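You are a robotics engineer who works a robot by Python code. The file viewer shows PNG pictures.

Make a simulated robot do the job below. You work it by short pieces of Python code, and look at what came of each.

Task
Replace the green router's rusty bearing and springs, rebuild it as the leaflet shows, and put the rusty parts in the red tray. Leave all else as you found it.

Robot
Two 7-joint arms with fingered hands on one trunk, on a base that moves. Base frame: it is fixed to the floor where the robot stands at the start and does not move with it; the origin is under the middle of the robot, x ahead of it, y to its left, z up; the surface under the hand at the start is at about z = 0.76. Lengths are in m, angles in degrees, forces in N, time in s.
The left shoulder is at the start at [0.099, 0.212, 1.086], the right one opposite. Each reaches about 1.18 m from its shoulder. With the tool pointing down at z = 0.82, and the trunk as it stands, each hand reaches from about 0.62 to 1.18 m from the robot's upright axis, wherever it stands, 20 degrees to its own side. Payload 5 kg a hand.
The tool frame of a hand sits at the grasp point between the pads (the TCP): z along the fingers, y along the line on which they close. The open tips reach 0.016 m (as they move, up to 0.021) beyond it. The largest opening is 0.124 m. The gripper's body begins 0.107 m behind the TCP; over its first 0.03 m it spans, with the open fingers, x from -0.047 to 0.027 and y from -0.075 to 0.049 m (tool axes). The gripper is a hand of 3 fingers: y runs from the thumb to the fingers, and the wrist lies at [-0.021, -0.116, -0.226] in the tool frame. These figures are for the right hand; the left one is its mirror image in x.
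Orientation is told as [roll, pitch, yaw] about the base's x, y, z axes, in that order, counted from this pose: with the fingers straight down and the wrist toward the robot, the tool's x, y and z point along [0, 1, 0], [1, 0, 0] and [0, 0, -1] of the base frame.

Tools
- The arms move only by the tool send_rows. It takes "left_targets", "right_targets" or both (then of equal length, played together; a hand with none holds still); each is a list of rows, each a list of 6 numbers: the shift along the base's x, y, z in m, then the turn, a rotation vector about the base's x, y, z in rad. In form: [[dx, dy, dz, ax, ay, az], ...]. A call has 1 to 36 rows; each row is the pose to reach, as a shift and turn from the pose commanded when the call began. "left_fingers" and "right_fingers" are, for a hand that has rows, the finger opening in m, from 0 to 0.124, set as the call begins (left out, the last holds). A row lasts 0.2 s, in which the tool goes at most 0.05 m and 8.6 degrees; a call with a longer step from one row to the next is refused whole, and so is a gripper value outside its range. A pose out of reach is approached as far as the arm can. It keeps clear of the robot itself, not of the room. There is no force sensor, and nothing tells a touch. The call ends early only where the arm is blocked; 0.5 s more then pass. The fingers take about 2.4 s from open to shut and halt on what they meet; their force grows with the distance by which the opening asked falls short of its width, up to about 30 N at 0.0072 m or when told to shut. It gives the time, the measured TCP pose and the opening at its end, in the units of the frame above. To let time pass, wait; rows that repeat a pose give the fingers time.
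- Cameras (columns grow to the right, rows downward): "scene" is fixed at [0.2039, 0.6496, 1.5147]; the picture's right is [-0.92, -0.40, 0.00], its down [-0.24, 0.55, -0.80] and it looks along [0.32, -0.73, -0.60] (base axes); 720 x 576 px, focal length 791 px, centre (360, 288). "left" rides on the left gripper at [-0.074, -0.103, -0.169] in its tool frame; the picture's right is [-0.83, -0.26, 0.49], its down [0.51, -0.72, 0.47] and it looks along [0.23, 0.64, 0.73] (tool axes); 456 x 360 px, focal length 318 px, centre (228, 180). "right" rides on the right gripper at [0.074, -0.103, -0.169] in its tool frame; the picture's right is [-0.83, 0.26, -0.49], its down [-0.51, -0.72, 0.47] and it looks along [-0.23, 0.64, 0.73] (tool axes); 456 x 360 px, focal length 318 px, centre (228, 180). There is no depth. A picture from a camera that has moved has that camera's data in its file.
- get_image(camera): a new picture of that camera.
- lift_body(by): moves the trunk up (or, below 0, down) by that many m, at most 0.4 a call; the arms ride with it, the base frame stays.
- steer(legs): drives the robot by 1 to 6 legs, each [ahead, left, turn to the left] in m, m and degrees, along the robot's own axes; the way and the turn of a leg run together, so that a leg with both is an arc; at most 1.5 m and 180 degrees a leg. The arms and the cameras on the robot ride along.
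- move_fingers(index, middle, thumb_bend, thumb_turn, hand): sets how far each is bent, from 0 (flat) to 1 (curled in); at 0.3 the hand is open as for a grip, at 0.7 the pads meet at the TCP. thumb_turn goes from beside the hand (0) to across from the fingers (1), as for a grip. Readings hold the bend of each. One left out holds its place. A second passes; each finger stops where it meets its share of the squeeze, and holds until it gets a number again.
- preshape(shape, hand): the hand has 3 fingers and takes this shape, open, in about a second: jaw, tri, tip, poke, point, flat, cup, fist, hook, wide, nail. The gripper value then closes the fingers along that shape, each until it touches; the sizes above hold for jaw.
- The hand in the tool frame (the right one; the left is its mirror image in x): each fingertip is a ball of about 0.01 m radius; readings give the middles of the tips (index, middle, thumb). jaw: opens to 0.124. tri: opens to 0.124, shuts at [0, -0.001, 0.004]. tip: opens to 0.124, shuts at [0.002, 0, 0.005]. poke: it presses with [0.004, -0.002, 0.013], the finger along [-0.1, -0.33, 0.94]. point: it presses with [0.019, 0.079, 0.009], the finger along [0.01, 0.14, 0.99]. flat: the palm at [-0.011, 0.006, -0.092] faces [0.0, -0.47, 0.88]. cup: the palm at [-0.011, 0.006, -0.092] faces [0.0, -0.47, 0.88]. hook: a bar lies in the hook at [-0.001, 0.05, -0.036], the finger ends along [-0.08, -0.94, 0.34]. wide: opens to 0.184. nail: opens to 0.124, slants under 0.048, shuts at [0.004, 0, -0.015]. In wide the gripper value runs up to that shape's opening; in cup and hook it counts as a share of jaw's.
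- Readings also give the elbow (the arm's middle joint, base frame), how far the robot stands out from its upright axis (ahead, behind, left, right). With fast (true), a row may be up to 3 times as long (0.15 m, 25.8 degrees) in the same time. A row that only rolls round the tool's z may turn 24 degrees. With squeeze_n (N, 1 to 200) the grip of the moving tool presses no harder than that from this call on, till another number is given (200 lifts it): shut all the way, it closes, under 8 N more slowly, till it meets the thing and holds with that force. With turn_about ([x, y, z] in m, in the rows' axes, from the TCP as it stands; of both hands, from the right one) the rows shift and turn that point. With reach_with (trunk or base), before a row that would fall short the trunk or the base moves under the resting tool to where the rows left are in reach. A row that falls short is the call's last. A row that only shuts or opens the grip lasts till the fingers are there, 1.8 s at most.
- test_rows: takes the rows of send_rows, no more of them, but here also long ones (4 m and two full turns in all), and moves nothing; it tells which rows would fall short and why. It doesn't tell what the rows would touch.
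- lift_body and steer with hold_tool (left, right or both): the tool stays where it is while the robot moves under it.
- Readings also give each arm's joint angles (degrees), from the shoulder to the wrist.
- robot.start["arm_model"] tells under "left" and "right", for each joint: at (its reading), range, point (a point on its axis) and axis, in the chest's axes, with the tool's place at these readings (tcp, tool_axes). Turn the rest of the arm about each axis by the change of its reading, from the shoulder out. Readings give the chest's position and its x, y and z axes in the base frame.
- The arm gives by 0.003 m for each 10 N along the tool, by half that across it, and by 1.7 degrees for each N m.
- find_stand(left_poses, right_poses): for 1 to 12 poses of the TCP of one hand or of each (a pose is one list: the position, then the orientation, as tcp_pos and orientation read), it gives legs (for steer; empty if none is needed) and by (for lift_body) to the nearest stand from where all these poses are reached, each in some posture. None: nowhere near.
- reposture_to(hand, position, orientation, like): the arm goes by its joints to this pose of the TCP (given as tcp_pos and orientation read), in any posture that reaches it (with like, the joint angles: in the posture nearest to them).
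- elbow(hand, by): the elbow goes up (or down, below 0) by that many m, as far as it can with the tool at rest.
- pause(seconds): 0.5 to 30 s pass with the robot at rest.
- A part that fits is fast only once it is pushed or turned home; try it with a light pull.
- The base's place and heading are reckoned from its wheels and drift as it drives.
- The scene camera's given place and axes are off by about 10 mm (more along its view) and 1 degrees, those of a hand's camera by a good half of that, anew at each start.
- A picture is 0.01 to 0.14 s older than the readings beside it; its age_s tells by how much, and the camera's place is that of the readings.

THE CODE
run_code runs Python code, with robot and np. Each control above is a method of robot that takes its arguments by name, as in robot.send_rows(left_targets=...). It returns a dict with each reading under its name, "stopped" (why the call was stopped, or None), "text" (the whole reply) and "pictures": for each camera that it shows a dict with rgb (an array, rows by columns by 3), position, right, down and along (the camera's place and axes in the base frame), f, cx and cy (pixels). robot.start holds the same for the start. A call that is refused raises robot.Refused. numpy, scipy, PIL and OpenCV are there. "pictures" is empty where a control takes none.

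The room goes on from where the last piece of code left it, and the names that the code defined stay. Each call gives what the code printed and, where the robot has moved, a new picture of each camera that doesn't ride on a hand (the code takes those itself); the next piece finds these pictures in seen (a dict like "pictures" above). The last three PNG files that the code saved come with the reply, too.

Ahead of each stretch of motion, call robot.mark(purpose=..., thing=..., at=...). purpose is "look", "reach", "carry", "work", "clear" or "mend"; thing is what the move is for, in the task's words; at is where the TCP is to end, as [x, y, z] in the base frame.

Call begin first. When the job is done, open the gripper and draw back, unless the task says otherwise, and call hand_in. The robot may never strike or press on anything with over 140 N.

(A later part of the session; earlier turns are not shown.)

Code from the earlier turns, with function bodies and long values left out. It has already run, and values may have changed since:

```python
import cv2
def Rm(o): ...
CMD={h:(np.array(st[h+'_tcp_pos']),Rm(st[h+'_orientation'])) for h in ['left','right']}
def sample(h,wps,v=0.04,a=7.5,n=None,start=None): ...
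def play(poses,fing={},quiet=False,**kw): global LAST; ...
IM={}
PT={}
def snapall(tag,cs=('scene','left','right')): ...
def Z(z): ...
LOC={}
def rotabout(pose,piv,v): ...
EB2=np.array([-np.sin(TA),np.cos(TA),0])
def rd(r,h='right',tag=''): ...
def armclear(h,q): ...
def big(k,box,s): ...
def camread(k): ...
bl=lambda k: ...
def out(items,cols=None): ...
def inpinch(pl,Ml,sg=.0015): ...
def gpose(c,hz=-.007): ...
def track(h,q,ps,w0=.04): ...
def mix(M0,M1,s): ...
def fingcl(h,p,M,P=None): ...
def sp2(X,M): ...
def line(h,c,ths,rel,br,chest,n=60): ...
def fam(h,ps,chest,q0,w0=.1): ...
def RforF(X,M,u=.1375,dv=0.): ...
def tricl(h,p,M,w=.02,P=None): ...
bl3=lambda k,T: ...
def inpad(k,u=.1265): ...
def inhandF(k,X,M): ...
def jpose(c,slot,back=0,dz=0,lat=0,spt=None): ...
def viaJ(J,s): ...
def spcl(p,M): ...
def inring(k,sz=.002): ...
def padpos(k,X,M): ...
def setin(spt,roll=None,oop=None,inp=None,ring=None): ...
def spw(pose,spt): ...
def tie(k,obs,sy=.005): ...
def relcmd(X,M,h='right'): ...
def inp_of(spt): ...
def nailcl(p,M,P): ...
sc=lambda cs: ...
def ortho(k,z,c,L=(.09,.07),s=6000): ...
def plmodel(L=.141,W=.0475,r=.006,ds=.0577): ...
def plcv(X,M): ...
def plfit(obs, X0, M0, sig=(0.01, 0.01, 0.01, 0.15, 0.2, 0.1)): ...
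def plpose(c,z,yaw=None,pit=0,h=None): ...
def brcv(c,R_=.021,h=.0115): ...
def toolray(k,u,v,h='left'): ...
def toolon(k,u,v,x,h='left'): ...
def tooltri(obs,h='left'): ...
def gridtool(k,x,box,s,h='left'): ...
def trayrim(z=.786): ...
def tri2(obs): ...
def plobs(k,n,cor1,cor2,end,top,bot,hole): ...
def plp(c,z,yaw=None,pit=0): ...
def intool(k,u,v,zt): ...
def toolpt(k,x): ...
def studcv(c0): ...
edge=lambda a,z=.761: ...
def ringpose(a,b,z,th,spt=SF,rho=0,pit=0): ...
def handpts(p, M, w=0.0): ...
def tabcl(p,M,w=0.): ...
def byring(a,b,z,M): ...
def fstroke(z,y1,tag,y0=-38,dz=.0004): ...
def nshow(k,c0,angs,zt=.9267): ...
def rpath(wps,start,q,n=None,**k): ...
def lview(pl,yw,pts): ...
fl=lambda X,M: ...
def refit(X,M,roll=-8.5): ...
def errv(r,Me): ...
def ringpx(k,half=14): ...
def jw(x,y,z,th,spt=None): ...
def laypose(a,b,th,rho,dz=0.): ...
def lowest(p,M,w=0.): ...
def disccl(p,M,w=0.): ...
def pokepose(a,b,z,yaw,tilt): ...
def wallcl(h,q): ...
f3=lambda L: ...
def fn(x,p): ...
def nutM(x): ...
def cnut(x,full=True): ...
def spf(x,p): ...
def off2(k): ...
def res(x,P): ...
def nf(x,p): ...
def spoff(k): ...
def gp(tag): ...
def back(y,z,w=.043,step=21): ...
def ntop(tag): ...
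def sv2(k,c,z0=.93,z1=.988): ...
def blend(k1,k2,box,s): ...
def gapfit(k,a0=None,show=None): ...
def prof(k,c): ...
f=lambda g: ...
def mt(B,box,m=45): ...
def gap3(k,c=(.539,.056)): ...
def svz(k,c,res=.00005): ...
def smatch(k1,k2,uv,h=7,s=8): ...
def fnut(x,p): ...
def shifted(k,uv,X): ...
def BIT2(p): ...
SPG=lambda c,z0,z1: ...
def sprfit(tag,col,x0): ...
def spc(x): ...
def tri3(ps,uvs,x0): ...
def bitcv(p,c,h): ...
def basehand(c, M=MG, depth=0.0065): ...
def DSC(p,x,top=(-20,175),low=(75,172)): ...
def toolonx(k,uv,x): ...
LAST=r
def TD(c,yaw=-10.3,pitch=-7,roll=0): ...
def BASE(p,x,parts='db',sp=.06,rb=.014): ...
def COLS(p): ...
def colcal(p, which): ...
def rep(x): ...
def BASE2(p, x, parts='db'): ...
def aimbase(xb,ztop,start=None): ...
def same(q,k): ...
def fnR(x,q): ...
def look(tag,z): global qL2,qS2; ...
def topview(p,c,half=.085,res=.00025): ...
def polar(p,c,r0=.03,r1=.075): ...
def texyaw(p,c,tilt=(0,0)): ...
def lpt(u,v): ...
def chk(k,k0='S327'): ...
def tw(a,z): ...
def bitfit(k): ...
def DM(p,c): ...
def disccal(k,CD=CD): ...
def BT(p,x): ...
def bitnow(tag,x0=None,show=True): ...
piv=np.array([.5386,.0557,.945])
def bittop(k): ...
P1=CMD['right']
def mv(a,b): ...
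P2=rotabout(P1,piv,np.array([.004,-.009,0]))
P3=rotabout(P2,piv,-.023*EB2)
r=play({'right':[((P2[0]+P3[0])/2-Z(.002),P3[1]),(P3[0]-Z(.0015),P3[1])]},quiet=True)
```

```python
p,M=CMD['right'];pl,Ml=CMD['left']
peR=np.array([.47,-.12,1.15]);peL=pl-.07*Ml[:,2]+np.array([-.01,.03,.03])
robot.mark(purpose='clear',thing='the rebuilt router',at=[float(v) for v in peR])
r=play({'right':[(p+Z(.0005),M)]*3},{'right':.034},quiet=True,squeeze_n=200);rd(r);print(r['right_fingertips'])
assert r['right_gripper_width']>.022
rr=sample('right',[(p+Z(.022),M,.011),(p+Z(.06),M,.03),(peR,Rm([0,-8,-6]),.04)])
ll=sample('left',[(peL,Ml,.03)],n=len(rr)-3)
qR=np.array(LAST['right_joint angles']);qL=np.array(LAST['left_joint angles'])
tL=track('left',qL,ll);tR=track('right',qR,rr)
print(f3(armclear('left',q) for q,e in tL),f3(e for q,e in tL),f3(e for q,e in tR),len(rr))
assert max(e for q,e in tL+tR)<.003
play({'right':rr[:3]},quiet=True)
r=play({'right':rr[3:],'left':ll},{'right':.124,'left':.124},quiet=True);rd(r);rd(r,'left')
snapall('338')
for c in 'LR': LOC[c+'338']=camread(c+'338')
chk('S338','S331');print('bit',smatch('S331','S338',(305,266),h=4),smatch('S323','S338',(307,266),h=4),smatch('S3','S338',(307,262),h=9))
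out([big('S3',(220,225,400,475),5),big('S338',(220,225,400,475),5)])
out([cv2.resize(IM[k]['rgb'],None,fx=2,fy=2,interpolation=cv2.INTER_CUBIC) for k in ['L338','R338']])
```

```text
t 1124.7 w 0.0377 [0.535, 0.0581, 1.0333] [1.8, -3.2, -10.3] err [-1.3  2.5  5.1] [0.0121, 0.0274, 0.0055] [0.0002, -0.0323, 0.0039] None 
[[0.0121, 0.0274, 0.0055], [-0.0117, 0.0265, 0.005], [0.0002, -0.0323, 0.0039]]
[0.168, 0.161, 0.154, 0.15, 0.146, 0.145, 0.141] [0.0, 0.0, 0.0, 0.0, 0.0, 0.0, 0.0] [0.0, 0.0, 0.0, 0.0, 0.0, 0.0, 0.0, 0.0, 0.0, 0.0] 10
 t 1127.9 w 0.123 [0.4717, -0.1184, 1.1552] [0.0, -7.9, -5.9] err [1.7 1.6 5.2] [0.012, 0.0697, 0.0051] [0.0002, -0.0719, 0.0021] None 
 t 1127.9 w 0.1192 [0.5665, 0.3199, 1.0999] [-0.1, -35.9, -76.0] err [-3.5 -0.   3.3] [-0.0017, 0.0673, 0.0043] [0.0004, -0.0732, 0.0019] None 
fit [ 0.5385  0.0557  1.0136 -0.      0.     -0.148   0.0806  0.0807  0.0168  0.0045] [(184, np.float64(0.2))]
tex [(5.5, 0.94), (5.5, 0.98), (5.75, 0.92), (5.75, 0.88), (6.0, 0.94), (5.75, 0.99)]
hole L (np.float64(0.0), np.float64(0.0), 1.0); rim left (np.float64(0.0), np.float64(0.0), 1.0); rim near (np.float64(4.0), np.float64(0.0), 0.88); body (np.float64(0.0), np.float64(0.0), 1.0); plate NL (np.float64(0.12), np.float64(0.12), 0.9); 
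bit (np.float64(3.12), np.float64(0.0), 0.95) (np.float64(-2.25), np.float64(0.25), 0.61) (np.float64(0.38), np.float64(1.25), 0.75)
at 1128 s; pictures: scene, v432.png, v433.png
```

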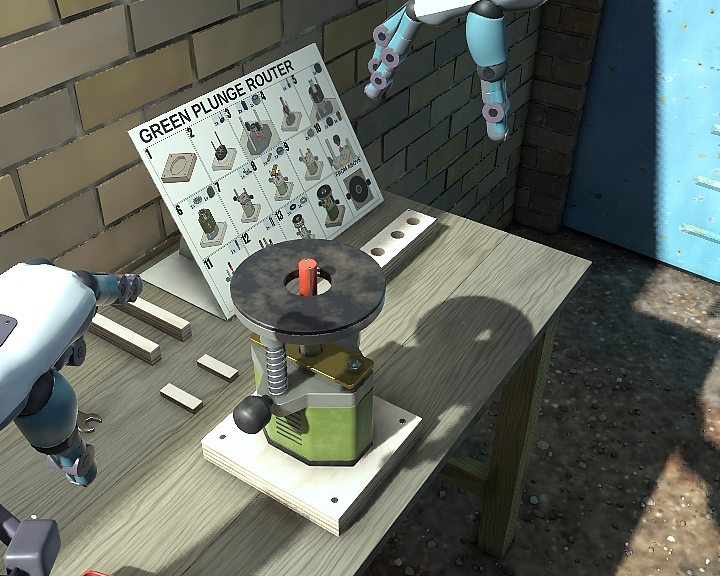

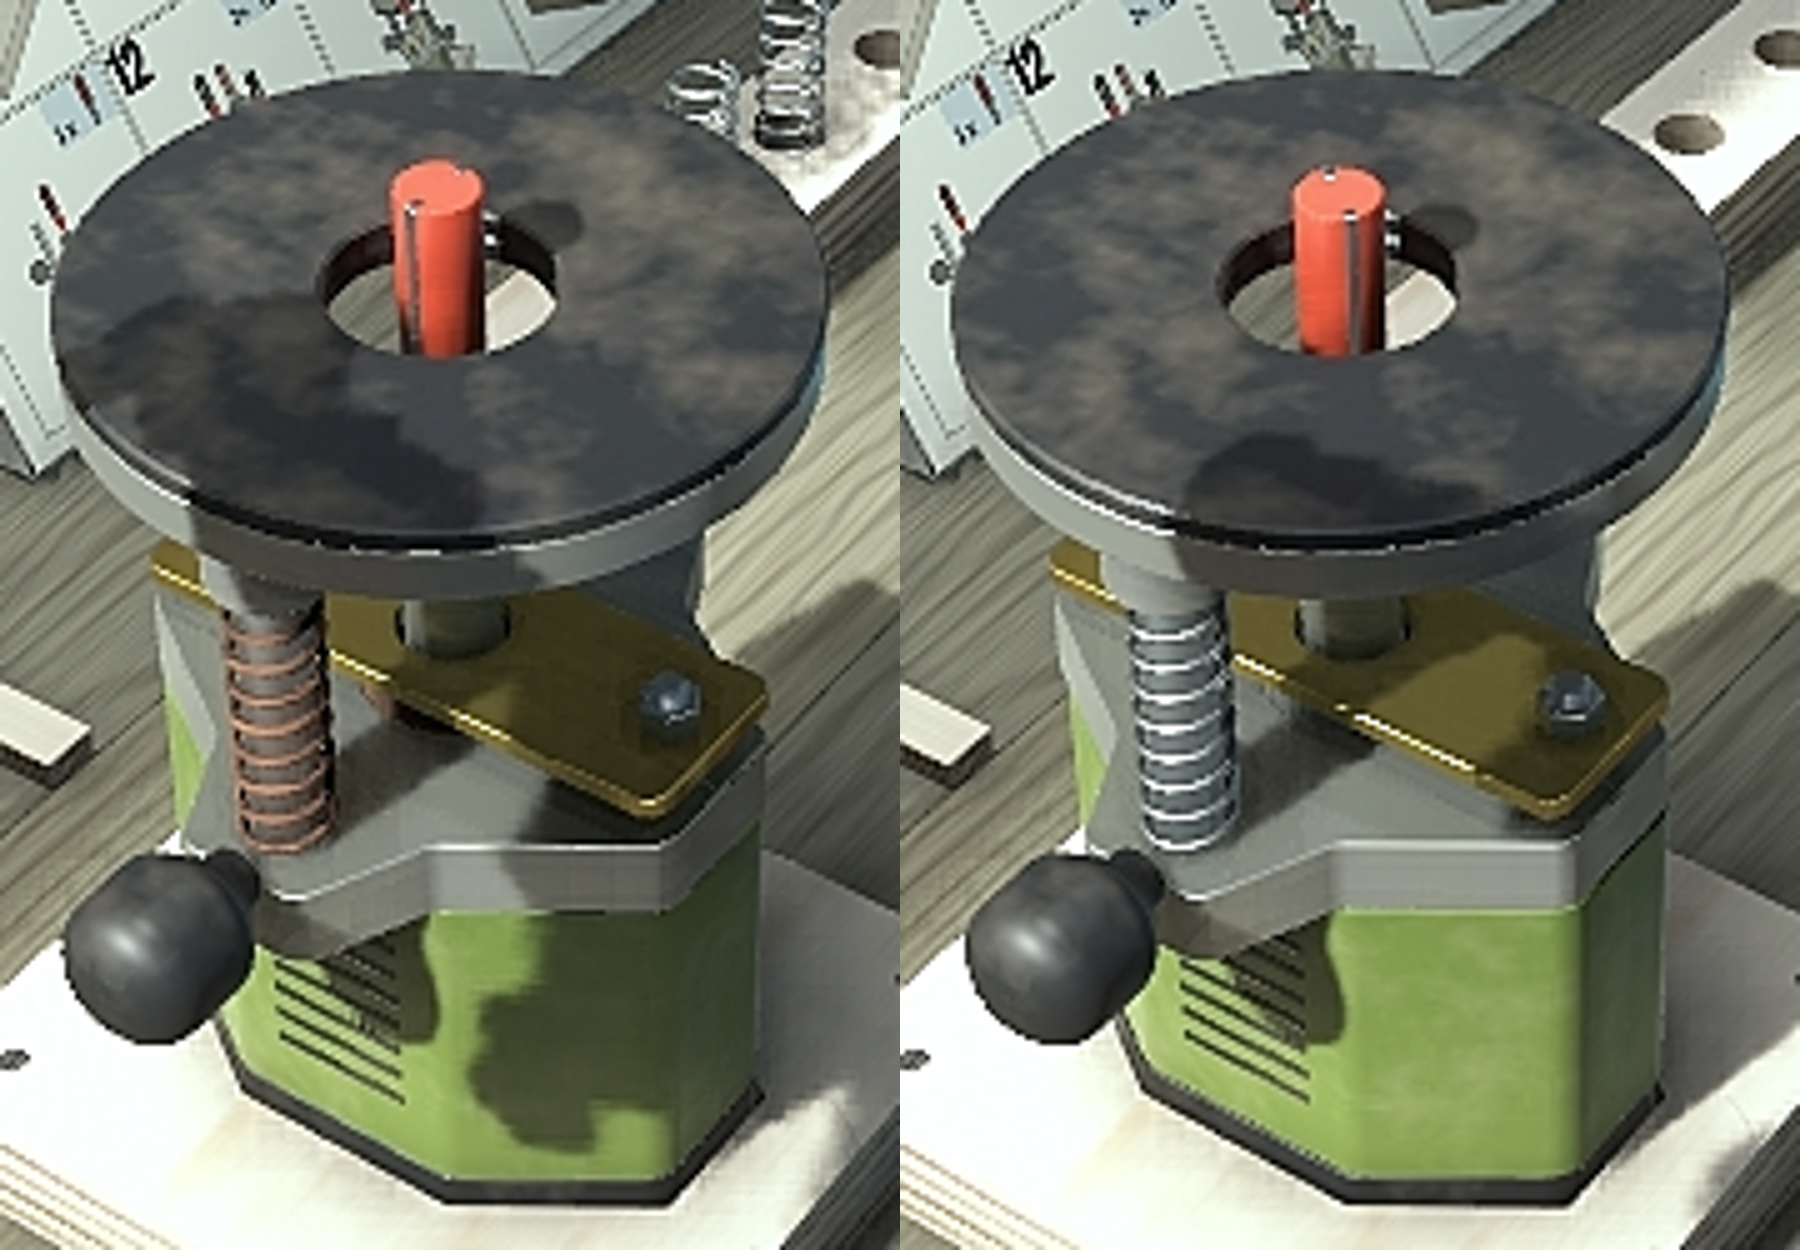

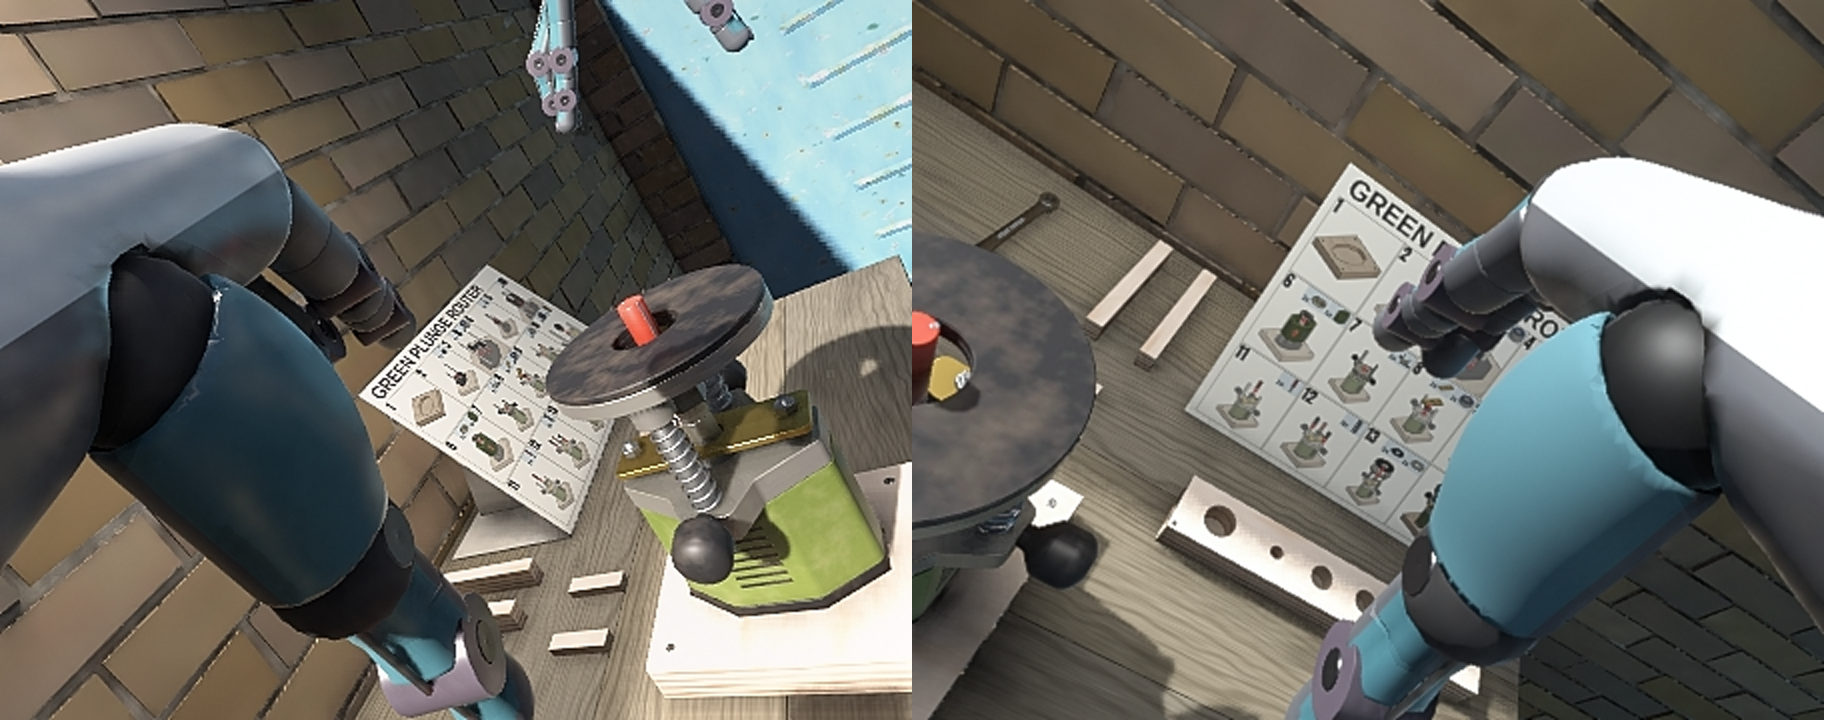

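```python
out([blend('S0','S338',(0,0,720,576),2)])
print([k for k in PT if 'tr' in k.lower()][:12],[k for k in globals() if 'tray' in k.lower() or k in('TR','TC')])
reds=[]
for k in IM:
    a=IM[k]['rgb'].astype(int);m=(a[...,0]>70)&(a[...,0]>2.0*a[...,1])&(a[...,0]>2.0*a[...,2])
    if k[0]!='S' and m.sum()>2500: reds.append((k,int(m.sum()),IM[k].get('last',{}).get('clock')))
print(reds[-14:])
out([cv2.resize(IM[k]['rgb'],None,fx=1.4,fy=1.4,interpolation=cv2.INTER_CUBIC) for k,_,_ in reds[-6:]],3)
```

```text
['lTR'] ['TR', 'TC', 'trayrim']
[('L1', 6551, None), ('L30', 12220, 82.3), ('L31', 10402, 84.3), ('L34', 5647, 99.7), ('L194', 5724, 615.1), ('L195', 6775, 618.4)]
at 1128 s; pictures: v434.png, v435.png
```

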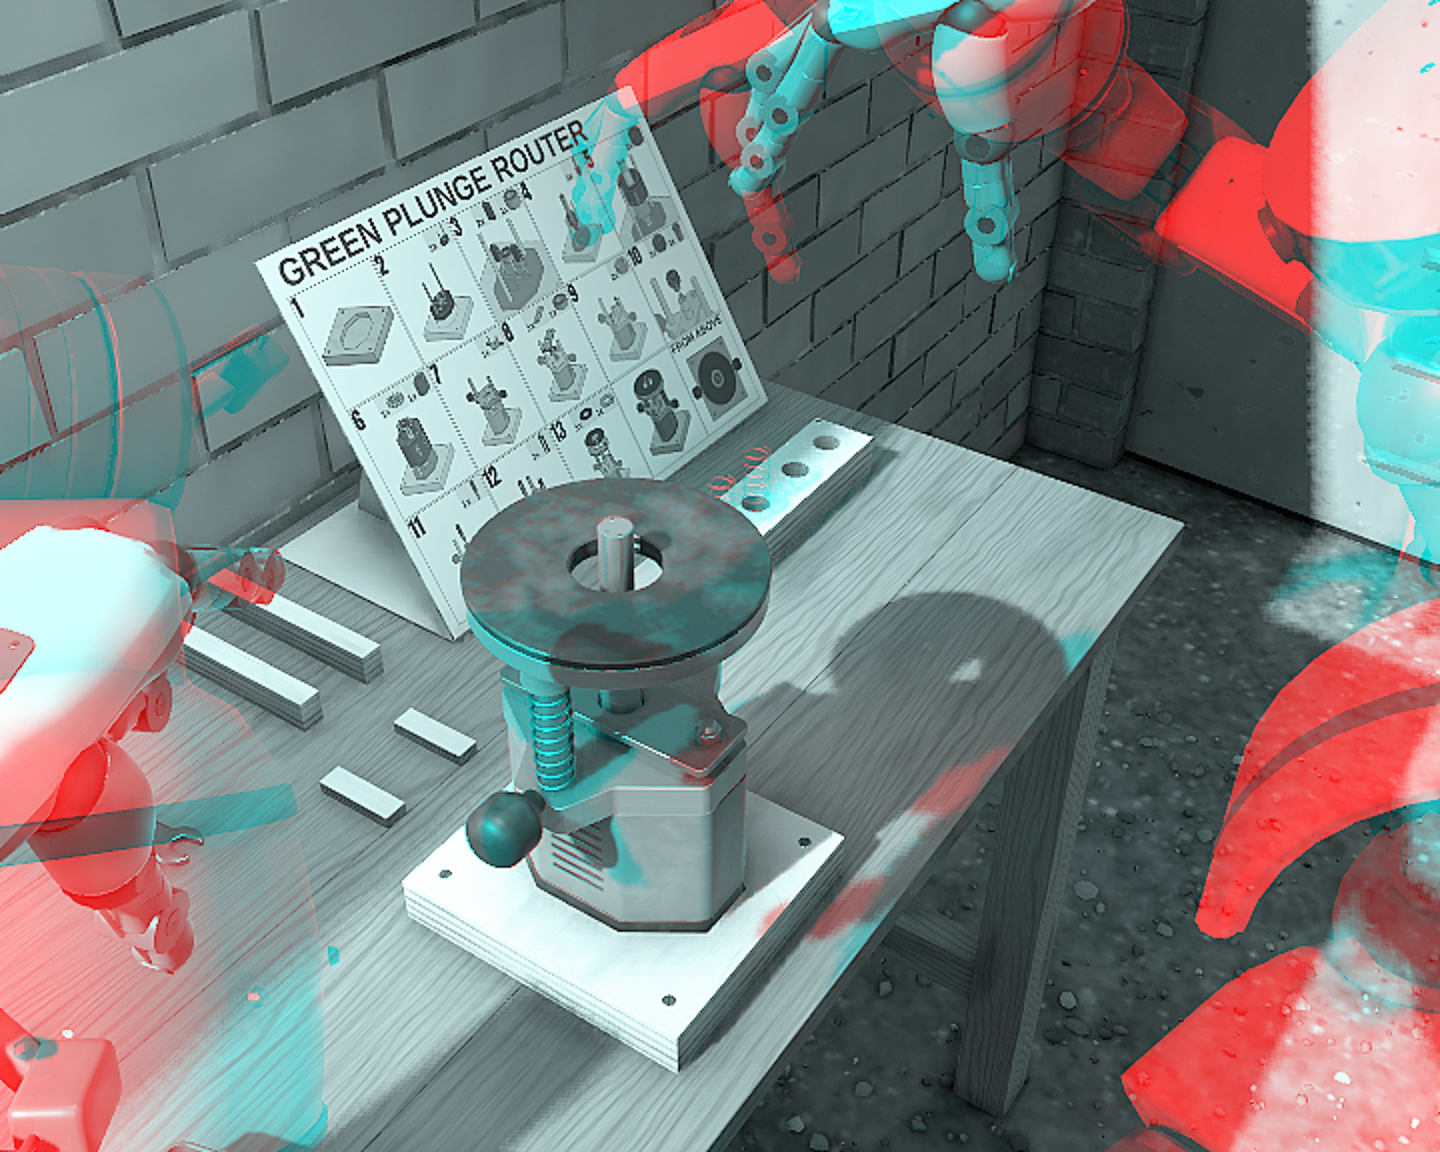

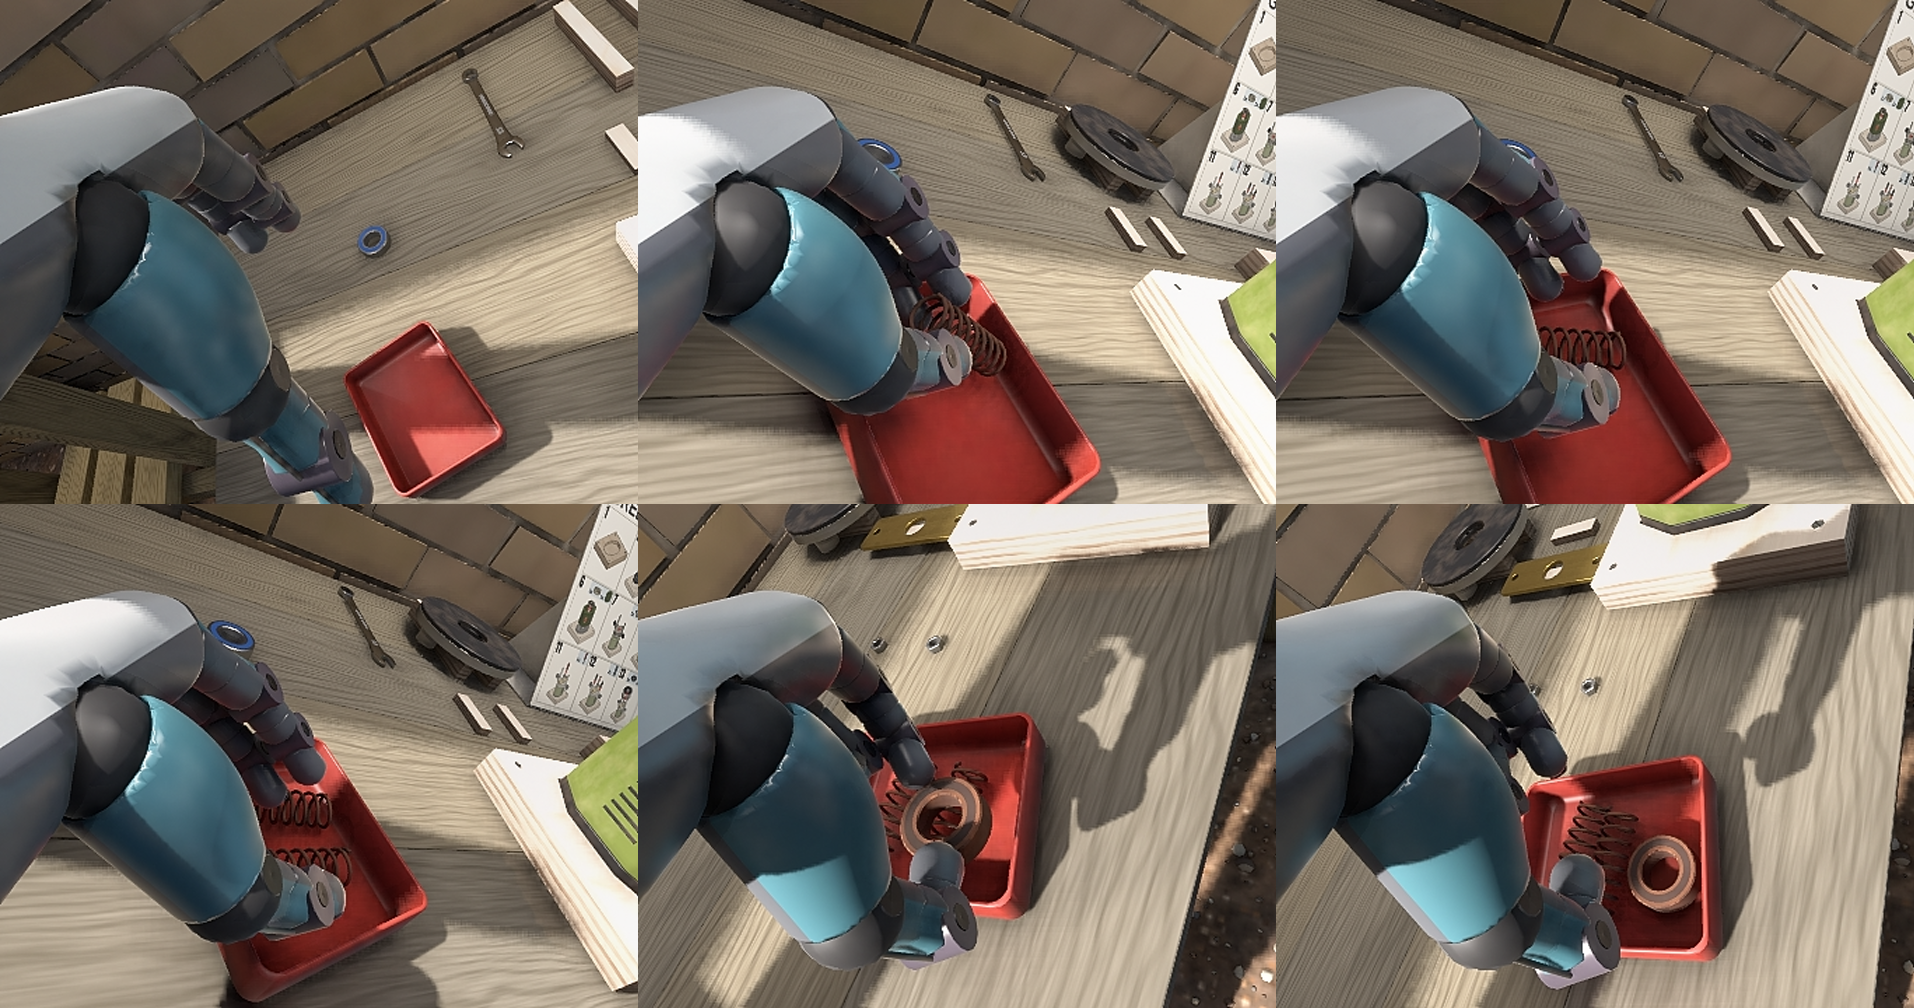

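```python
res=[]
for k in IM:
    if k[0]=='S':
        a=IM[k]['rgb'][556:576,50:150].astype(int);m=(a[...,0]>60)&(a[...,0]>1.7*a[...,1])
        if m.sum()>15: ys,xs2=np.nonzero(m);res.append((k,int(m.sum()),round(xs2.mean()+50,1),round(ys.mean()+556,1)))
print(res[:5],res[-8:])
out([big(k,(50,540,150,576),8) for k in (res[0][0],res[len(res)//2][0],'S338')],1)
```

```text
[('S27', 37, np.float64(95.4), np.float64(574.1)), ('S28', 37, np.float64(95.4), np.float64(574.1)), ('S29', 38, np.float64(95.6), np.float64(574.2)), ('S30', 30, np.float64(95.0), np.float64(574.2)), ('S31', 79, np.float64(92.7), np.float64(573.5))] [('S293', 75, np.float64(92.4), np.float64(573.5)), ('S294', 77, np.float64(92.5), np.float64(573.4)), ('S295', 77, np.float64(92.5), np.float64(573.4)), ('S296', 77, np.float64(92.5), np.float64(573.4)), ('S297', 77, np.float64(92.5), np.float64(573.4)), ('S298', 77, np.float64(92.5), np.float64(573.4)), ('S299', 77, np.float64(92.5), np.float64(573.4)), ('S338', 75, np.float64(92.4), np.float64(573.5))]
at 1128 s; pictures: v436.png
```

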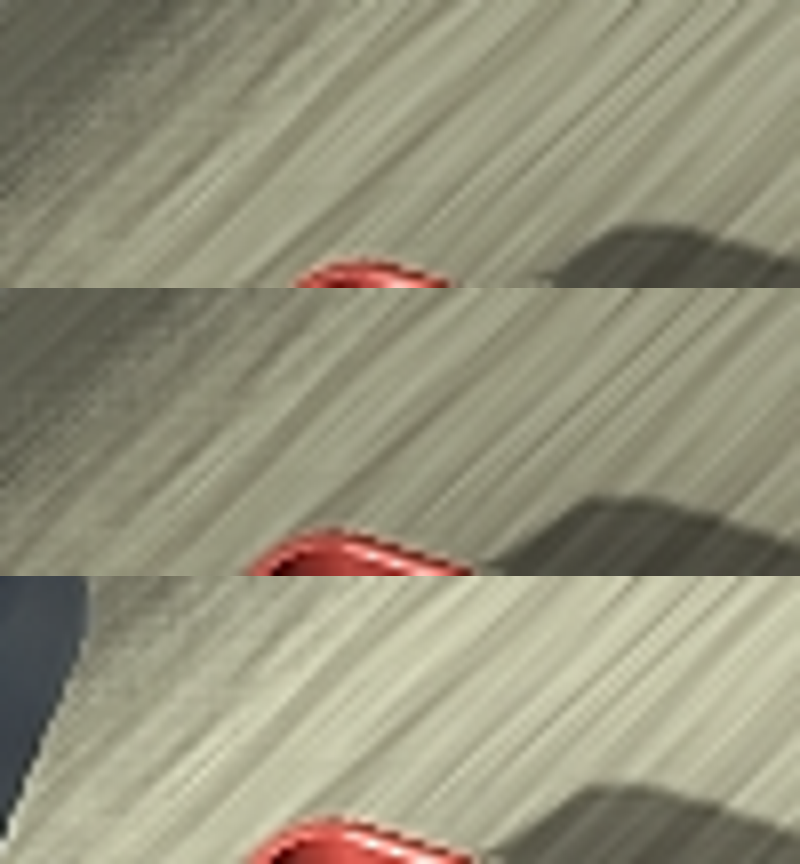

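Request:
hand_in()

```text
Handed in.
```

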